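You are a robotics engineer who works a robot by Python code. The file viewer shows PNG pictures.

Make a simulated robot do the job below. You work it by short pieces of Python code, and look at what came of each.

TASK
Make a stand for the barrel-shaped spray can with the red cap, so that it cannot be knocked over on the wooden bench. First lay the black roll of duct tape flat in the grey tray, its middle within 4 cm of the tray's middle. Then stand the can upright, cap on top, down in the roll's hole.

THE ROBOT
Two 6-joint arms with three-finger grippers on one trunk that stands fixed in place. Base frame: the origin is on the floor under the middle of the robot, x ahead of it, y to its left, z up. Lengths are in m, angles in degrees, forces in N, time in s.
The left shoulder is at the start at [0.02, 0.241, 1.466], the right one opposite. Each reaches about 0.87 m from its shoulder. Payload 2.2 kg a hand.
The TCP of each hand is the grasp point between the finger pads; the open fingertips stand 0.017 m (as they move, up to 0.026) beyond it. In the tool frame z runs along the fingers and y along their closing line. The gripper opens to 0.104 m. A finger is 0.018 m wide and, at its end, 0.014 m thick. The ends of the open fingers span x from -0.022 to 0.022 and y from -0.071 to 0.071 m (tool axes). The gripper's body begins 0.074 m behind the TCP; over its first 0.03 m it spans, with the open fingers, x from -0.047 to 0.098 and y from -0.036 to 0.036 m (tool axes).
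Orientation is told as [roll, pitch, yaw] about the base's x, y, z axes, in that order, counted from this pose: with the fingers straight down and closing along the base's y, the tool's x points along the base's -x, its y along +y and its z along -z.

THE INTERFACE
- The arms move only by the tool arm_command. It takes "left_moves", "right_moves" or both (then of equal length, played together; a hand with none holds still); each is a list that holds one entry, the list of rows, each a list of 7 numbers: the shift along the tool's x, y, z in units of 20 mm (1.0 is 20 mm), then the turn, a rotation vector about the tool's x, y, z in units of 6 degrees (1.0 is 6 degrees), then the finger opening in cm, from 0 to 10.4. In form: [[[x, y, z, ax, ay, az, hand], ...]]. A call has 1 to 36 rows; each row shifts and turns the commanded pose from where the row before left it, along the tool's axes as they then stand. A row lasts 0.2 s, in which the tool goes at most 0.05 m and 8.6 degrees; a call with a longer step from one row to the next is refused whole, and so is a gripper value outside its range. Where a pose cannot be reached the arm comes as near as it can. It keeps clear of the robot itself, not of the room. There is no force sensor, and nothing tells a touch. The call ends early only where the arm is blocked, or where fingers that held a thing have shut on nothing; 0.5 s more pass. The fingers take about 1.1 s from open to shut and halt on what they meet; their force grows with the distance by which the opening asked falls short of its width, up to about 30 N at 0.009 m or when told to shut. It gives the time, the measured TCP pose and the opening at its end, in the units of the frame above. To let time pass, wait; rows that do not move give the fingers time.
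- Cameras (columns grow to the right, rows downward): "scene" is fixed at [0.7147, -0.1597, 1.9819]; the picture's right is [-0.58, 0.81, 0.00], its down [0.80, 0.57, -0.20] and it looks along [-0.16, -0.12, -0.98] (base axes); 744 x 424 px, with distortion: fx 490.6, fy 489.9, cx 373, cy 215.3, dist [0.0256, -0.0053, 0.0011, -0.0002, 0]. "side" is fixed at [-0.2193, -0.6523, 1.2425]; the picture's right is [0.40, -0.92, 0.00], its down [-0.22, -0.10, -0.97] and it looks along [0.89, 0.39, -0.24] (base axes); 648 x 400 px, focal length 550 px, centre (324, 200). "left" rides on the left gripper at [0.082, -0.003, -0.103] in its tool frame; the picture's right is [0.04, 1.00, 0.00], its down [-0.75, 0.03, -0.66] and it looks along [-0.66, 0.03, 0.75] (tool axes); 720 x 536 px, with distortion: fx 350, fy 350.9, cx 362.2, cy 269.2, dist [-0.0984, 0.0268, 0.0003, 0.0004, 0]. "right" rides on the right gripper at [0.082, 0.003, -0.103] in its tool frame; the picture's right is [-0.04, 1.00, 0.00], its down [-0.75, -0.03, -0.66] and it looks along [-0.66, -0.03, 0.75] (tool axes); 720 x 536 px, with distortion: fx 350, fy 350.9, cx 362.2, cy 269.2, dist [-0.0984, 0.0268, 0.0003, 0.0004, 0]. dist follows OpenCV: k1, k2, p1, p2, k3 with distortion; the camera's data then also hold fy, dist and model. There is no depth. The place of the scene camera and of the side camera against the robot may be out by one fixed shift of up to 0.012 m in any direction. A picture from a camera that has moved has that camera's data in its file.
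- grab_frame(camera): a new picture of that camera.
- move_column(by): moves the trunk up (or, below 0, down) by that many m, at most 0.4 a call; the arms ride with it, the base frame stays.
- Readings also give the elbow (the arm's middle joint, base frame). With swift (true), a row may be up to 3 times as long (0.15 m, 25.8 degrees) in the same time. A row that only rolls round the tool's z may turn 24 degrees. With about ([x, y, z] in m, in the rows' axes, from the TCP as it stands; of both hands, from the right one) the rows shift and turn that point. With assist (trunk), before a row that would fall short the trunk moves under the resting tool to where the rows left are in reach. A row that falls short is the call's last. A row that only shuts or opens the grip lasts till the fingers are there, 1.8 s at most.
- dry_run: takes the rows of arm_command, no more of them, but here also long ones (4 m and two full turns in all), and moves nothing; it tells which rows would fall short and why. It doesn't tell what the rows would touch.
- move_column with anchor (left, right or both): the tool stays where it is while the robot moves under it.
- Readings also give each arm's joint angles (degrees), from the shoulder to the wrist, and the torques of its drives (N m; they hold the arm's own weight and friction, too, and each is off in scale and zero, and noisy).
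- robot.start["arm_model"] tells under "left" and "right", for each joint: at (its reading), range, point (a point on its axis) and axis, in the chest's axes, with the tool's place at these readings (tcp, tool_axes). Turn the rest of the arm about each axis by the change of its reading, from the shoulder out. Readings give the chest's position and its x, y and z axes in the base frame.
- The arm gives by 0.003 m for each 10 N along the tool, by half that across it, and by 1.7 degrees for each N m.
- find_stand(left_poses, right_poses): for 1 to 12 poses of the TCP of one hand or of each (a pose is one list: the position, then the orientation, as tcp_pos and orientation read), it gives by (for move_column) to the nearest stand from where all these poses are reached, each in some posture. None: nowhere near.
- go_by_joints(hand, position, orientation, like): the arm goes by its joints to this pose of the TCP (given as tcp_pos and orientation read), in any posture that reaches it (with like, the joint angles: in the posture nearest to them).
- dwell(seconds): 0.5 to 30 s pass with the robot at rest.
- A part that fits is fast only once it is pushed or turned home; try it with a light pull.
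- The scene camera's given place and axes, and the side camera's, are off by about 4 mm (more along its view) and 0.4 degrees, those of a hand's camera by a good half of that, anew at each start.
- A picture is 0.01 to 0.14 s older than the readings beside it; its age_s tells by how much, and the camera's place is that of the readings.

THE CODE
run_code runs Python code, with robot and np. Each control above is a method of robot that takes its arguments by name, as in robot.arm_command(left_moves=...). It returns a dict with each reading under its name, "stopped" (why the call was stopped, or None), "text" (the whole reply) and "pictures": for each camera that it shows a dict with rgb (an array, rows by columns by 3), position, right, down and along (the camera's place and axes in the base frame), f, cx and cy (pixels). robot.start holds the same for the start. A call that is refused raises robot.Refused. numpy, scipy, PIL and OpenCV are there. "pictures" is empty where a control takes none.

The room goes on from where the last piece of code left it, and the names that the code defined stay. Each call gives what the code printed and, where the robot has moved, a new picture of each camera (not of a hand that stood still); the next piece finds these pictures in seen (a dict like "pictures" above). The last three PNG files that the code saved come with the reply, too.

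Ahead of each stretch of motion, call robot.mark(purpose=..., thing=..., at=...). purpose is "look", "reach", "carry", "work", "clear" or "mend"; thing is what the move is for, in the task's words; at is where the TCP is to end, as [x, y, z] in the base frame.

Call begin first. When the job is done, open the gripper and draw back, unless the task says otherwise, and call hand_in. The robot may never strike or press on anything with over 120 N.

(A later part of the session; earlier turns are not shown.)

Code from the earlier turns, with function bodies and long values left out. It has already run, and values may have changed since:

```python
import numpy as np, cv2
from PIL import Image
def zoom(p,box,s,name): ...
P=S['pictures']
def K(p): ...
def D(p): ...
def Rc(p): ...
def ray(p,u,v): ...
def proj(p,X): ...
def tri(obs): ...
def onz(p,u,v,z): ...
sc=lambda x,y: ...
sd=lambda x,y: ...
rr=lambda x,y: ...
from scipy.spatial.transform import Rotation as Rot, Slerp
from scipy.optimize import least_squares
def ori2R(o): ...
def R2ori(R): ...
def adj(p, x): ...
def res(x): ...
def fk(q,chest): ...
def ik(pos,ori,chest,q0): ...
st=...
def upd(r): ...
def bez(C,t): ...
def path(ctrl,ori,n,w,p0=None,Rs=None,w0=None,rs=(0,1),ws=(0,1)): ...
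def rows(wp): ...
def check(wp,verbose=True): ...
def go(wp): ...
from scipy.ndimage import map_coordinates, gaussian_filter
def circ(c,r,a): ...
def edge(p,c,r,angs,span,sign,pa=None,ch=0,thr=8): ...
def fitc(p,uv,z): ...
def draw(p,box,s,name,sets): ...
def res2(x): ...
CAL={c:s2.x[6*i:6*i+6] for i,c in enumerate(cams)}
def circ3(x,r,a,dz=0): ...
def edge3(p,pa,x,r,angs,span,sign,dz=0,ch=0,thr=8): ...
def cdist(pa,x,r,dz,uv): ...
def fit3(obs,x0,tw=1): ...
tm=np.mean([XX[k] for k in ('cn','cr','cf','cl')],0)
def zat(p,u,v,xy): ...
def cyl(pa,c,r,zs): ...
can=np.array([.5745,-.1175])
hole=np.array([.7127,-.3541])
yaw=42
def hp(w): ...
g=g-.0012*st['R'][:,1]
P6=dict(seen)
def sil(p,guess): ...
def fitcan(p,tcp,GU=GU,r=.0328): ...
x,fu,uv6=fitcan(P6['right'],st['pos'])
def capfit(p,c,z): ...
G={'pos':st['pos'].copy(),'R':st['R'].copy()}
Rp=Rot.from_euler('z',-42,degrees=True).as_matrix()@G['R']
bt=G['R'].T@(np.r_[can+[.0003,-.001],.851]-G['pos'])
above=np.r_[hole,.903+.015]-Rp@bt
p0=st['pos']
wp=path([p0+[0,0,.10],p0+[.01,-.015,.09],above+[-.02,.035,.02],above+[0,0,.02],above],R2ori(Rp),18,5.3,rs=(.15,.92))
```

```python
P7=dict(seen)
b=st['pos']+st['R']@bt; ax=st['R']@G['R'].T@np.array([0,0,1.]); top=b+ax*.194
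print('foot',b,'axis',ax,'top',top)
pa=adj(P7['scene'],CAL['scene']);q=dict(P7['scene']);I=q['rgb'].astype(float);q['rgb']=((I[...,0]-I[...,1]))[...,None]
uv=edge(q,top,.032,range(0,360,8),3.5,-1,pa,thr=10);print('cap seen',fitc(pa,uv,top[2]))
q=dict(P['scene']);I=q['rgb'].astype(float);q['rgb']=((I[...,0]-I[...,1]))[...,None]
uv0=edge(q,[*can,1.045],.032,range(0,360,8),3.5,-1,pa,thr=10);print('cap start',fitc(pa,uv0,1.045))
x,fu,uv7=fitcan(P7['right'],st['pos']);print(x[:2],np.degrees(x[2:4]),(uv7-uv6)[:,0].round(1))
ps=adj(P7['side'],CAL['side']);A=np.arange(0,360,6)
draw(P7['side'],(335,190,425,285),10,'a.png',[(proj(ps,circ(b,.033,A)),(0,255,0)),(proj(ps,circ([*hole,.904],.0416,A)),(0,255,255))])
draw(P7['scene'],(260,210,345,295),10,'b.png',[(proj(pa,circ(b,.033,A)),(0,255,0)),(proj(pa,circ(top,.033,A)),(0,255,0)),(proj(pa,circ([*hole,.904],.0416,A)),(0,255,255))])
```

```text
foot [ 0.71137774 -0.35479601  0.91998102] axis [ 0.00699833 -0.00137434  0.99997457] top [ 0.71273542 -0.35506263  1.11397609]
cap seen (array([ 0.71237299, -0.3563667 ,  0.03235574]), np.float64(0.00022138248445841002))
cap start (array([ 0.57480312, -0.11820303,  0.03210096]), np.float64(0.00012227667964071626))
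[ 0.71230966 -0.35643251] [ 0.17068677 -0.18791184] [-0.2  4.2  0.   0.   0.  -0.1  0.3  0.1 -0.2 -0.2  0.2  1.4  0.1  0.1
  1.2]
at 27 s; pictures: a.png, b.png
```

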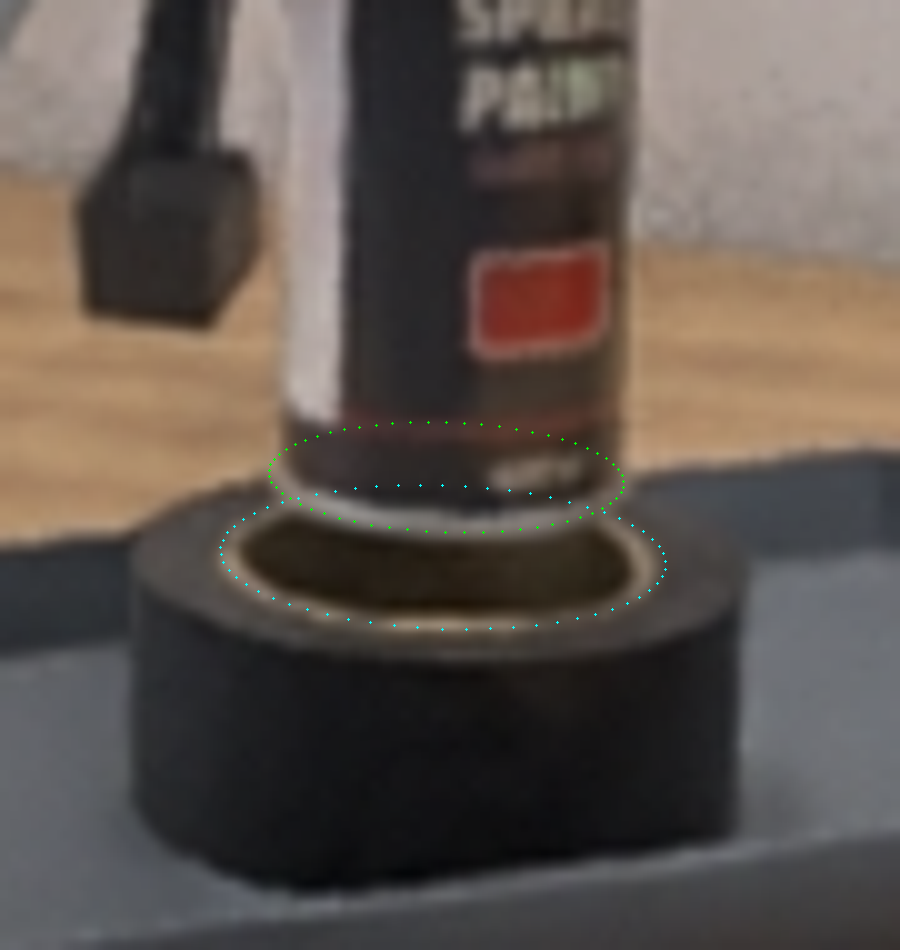

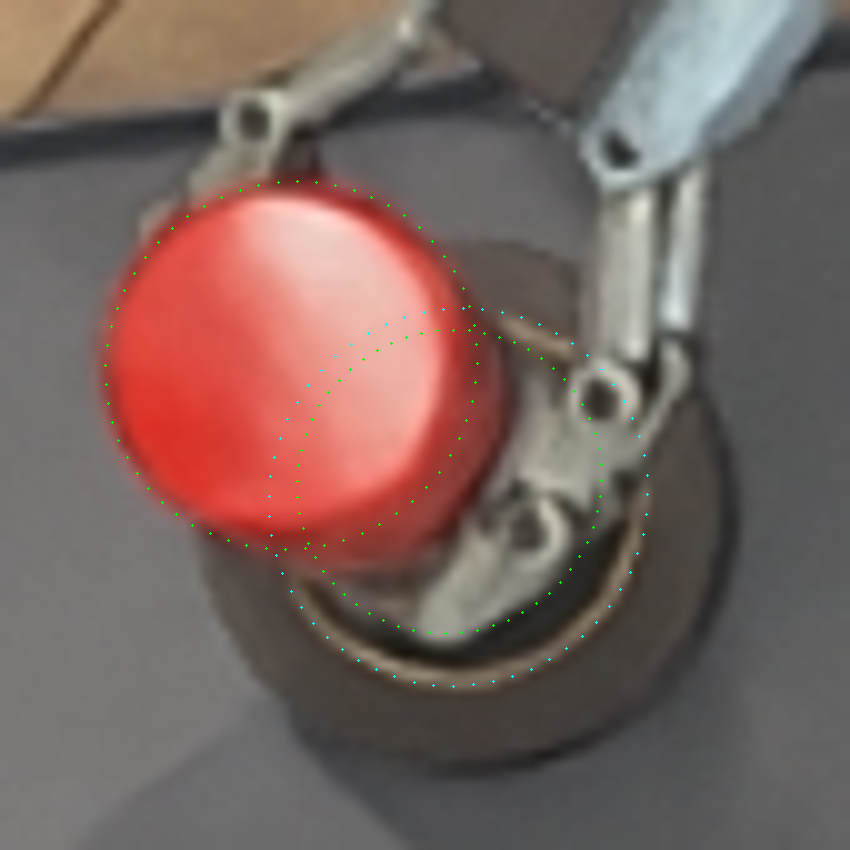

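```python
p0=st['pos'];e=np.array([p0[0]+.0007,p0[1]+.0014,.9712])
robot.mark(purpose="carry",thing="spray can with the red cap",at=[float(v) for v in e.round(3)])
wp=path([np.r_[e[:2],p0[2]-.01],e],[-0.2,-65.4,0.6],9,5.3,rs=(0,.3))
r=go(wp)
for c,bx,n in (('side',(320,140,440,295),'a.png'),('scene',(255,205,350,300),'b.png')):
    zoom(robot.grab_frame(camera=c)['pictures'][c],bx,7,n)
```

```text
t: 28.8
left_tcp_pos: [0.6138, 0.2409, 0.9608]
left_orientation: [0.0, 0.0, 0.0]
left_width: 0.1039
left_joint angles: [50.5, 0.0, 0.0, 60.8, -0.1, -110.1, -0.1]
left_joint torques: [22.12, -0.67, -0.24, 8.11, -0.01, -0.09, -0.04]
left_elbow: [0.3049, 0.2399, 1.0929]
right_tcp_pos: [0.7103, -0.3558, 0.9741]
right_orientation: [-0.8, -65.5, 0.7]
right_width: 0.0664
right_joint angles: [28.2, 14.8, 0.0, 77.0, 18.1, -38.8, -5.2]
right_joint torques: [18.96, 4.15, -1.2, 9.44, 0.1, 0.88, -0.2]
right_elbow: [0.2031, -0.3275, 1.0112]
right joints allow a turn about the tool's z of: [170.0, -160.0]
trunk travel left (down, up): [-0.487, 0.254]
chest position: [0.0061, 0.0003, 1.2946]
chest axes: [[0.9997, 0.0001, -0.0235], [-0.0001, 1.0, -0.0001], [0.0235, 0.0001, 0.9997]]
aim [ 0.7094 -0.3554  0.9712] [ -0.2 -65.4   0.6] stopped None
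at 29 s; pictures: scene, right, side, a.png, b.png
```

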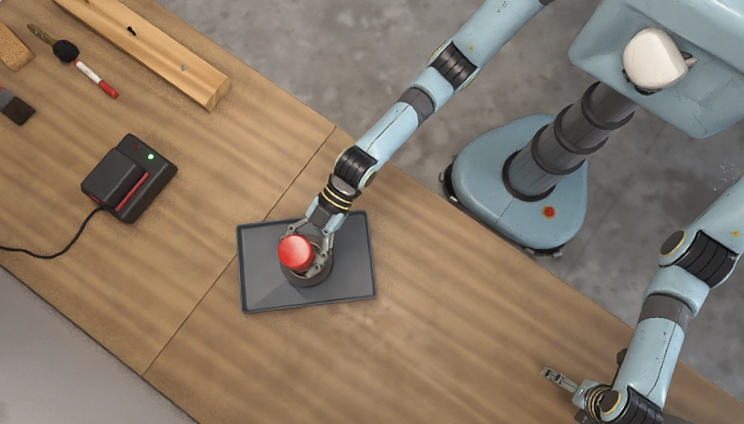

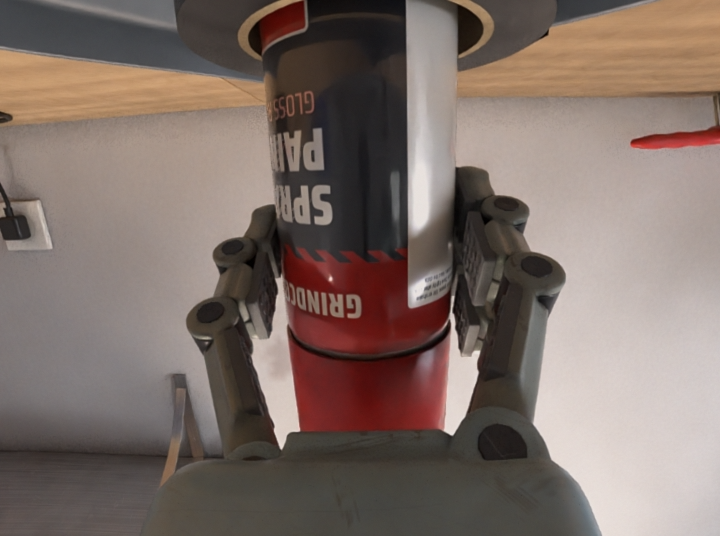

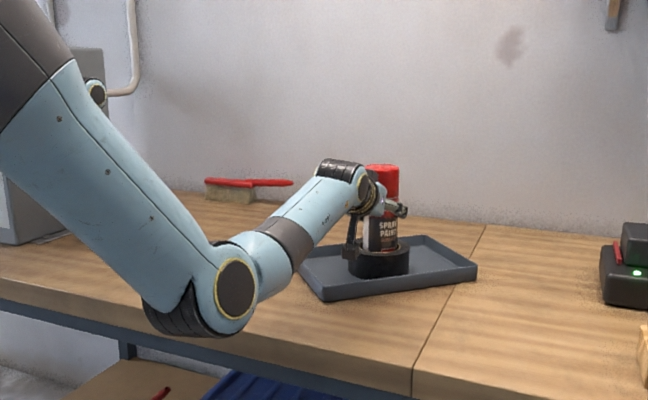

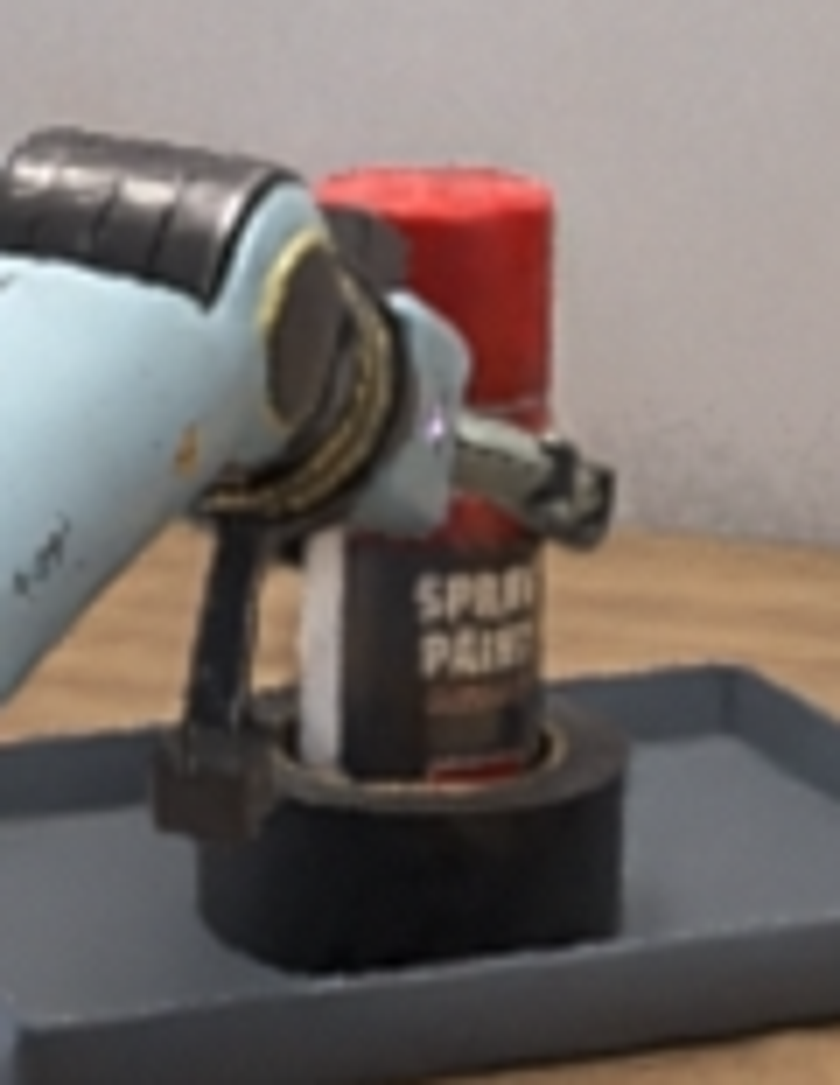

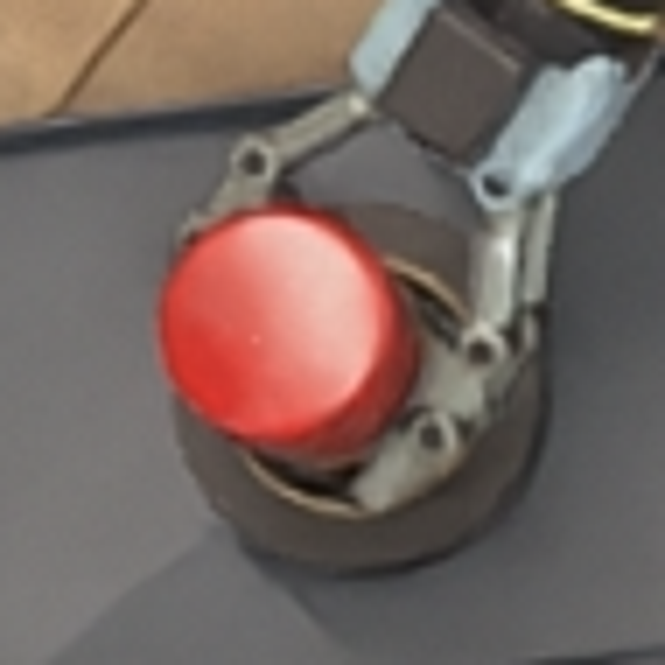

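```python
back=st['pos']-st['R'][:,2]*.18
robot.mark(purpose="clear",thing="spray can with the red cap",at=[float(v) for v in back.round(3)])
wp=[(st['pos'],st['R'],10.4)]+path([back],None,9,10.4,w0=10.4)
check(wp,False)
r=go(wp)
F={c:robot.grab_frame(camera=c)['pictures'][c] for c in ('scene','side','right')}
pa=adj(F['scene'],CAL['scene']);q=dict(F['scene']);I=q['rgb'].astype(float);q['rgb']=((I[...,0]-I[...,1]))[...,None]
print('cap',fitc(pa,edge(q,[*hole,1.049],.032,range(0,360,8),3.5,-1,pa,thr=10),1.049))
print('roll',fitc(pa,edge(F['scene'],[*hole,.904],.0416,range(0,180,8),2.5,-1,pa,thr=10),.904),'tray mid',tm)
d=np.abs(F['scene']['rgb'].astype(float)-P['scene']['rgb']).max(2)
Image.fromarray(np.clip(d*3,0,255).astype(np.uint8)).save('a.png')
```

```text
max step 0.0312566719800474 7.536767753703883e-15
every row is in reach
t: 31.9
left_tcp_pos: [0.6139, 0.2408, 0.9607]
left_orientation: [0.0, 0.1, 0.0]
left_width: 0.1039
left_joint angles: [50.5, 0.0, 0.0, 60.8, -0.1, -110.1, -0.1]
left_joint torques: [21.67, -1.39, -0.5, 8.56, -0.03, -0.16, -0.07]
left_elbow: [0.3049, 0.2399, 1.0929]
right_tcp_pos: [0.5479, -0.3549, 1.0459]
right_orientation: [-0.8, -65.5, 0.7]
right_width: 0.1036
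right_joint angles: [4.2, 32.5, 0.0, 120.6, 17.1, -55.5, 19.3]
right_joint torques: [11.71, 8.23, -0.95, 8.8, -0.29, 1.23, 0.03]
right_elbow: [0.0736, -0.4243, 1.0058]
right joints allow a turn about the tool's z of: [150.0, -190.0]
trunk travel left (down, up): [-0.487, 0.254]
chest position: [0.0062, 0.0001, 1.2945]
chest axes: [[0.9997, 0.0, -0.0236], [0.0, 1.0, 0.0001], [0.0236, -0.0001, 0.9997]]
aim [ 0.5465 -0.3553  1.0487] [ -0.8 -65.5   0.7] stopped None
cap (array([ 0.71379841, -0.35614091,  0.03233171]), np.float64(0.0001317013414908301))
roll (array([ 0.71295597, -0.35350822,  0.0413779 ]), np.float64(0.00021424950134519422)) tray mid [ 0.71569686 -0.35684081  0.87930323]
at 32 s; pictures: scene, right, side, a.png
```

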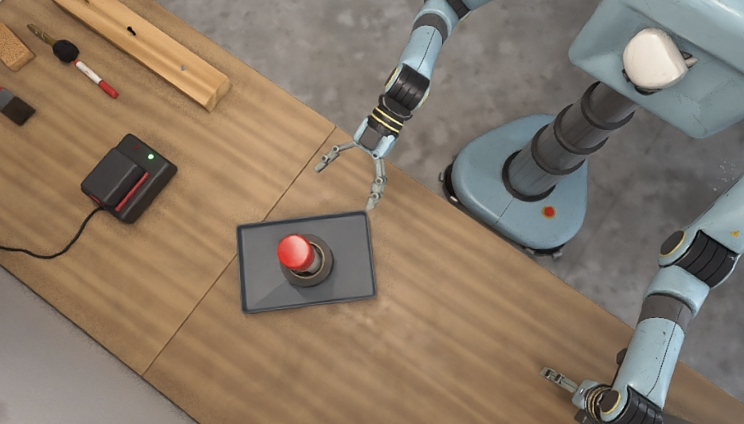

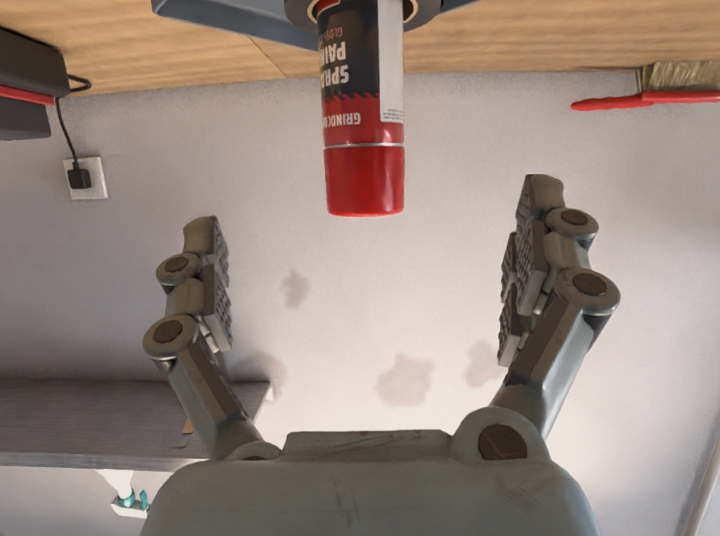

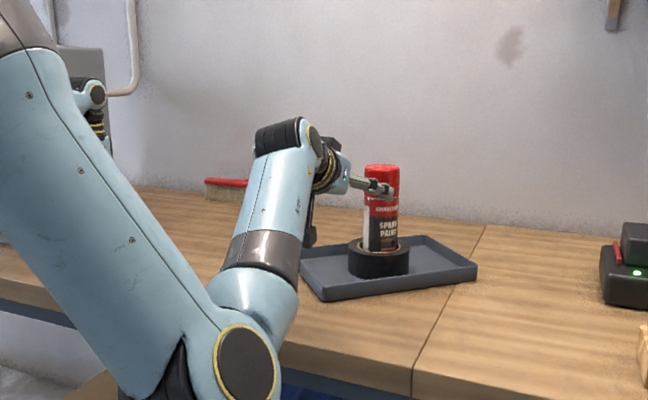

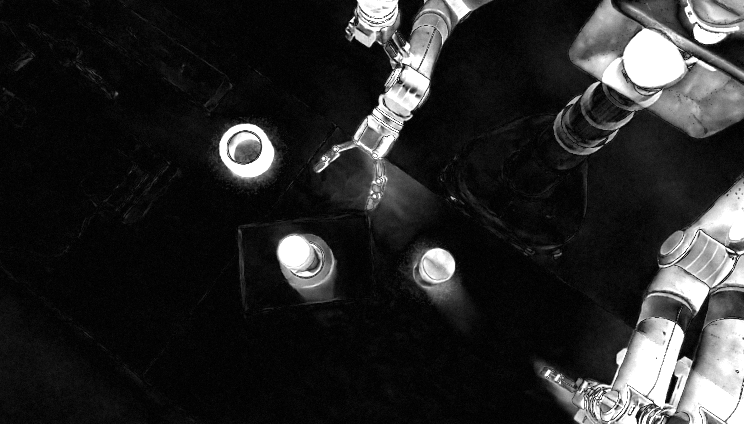

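Request:
hand_in()

```text
Handed in.
```

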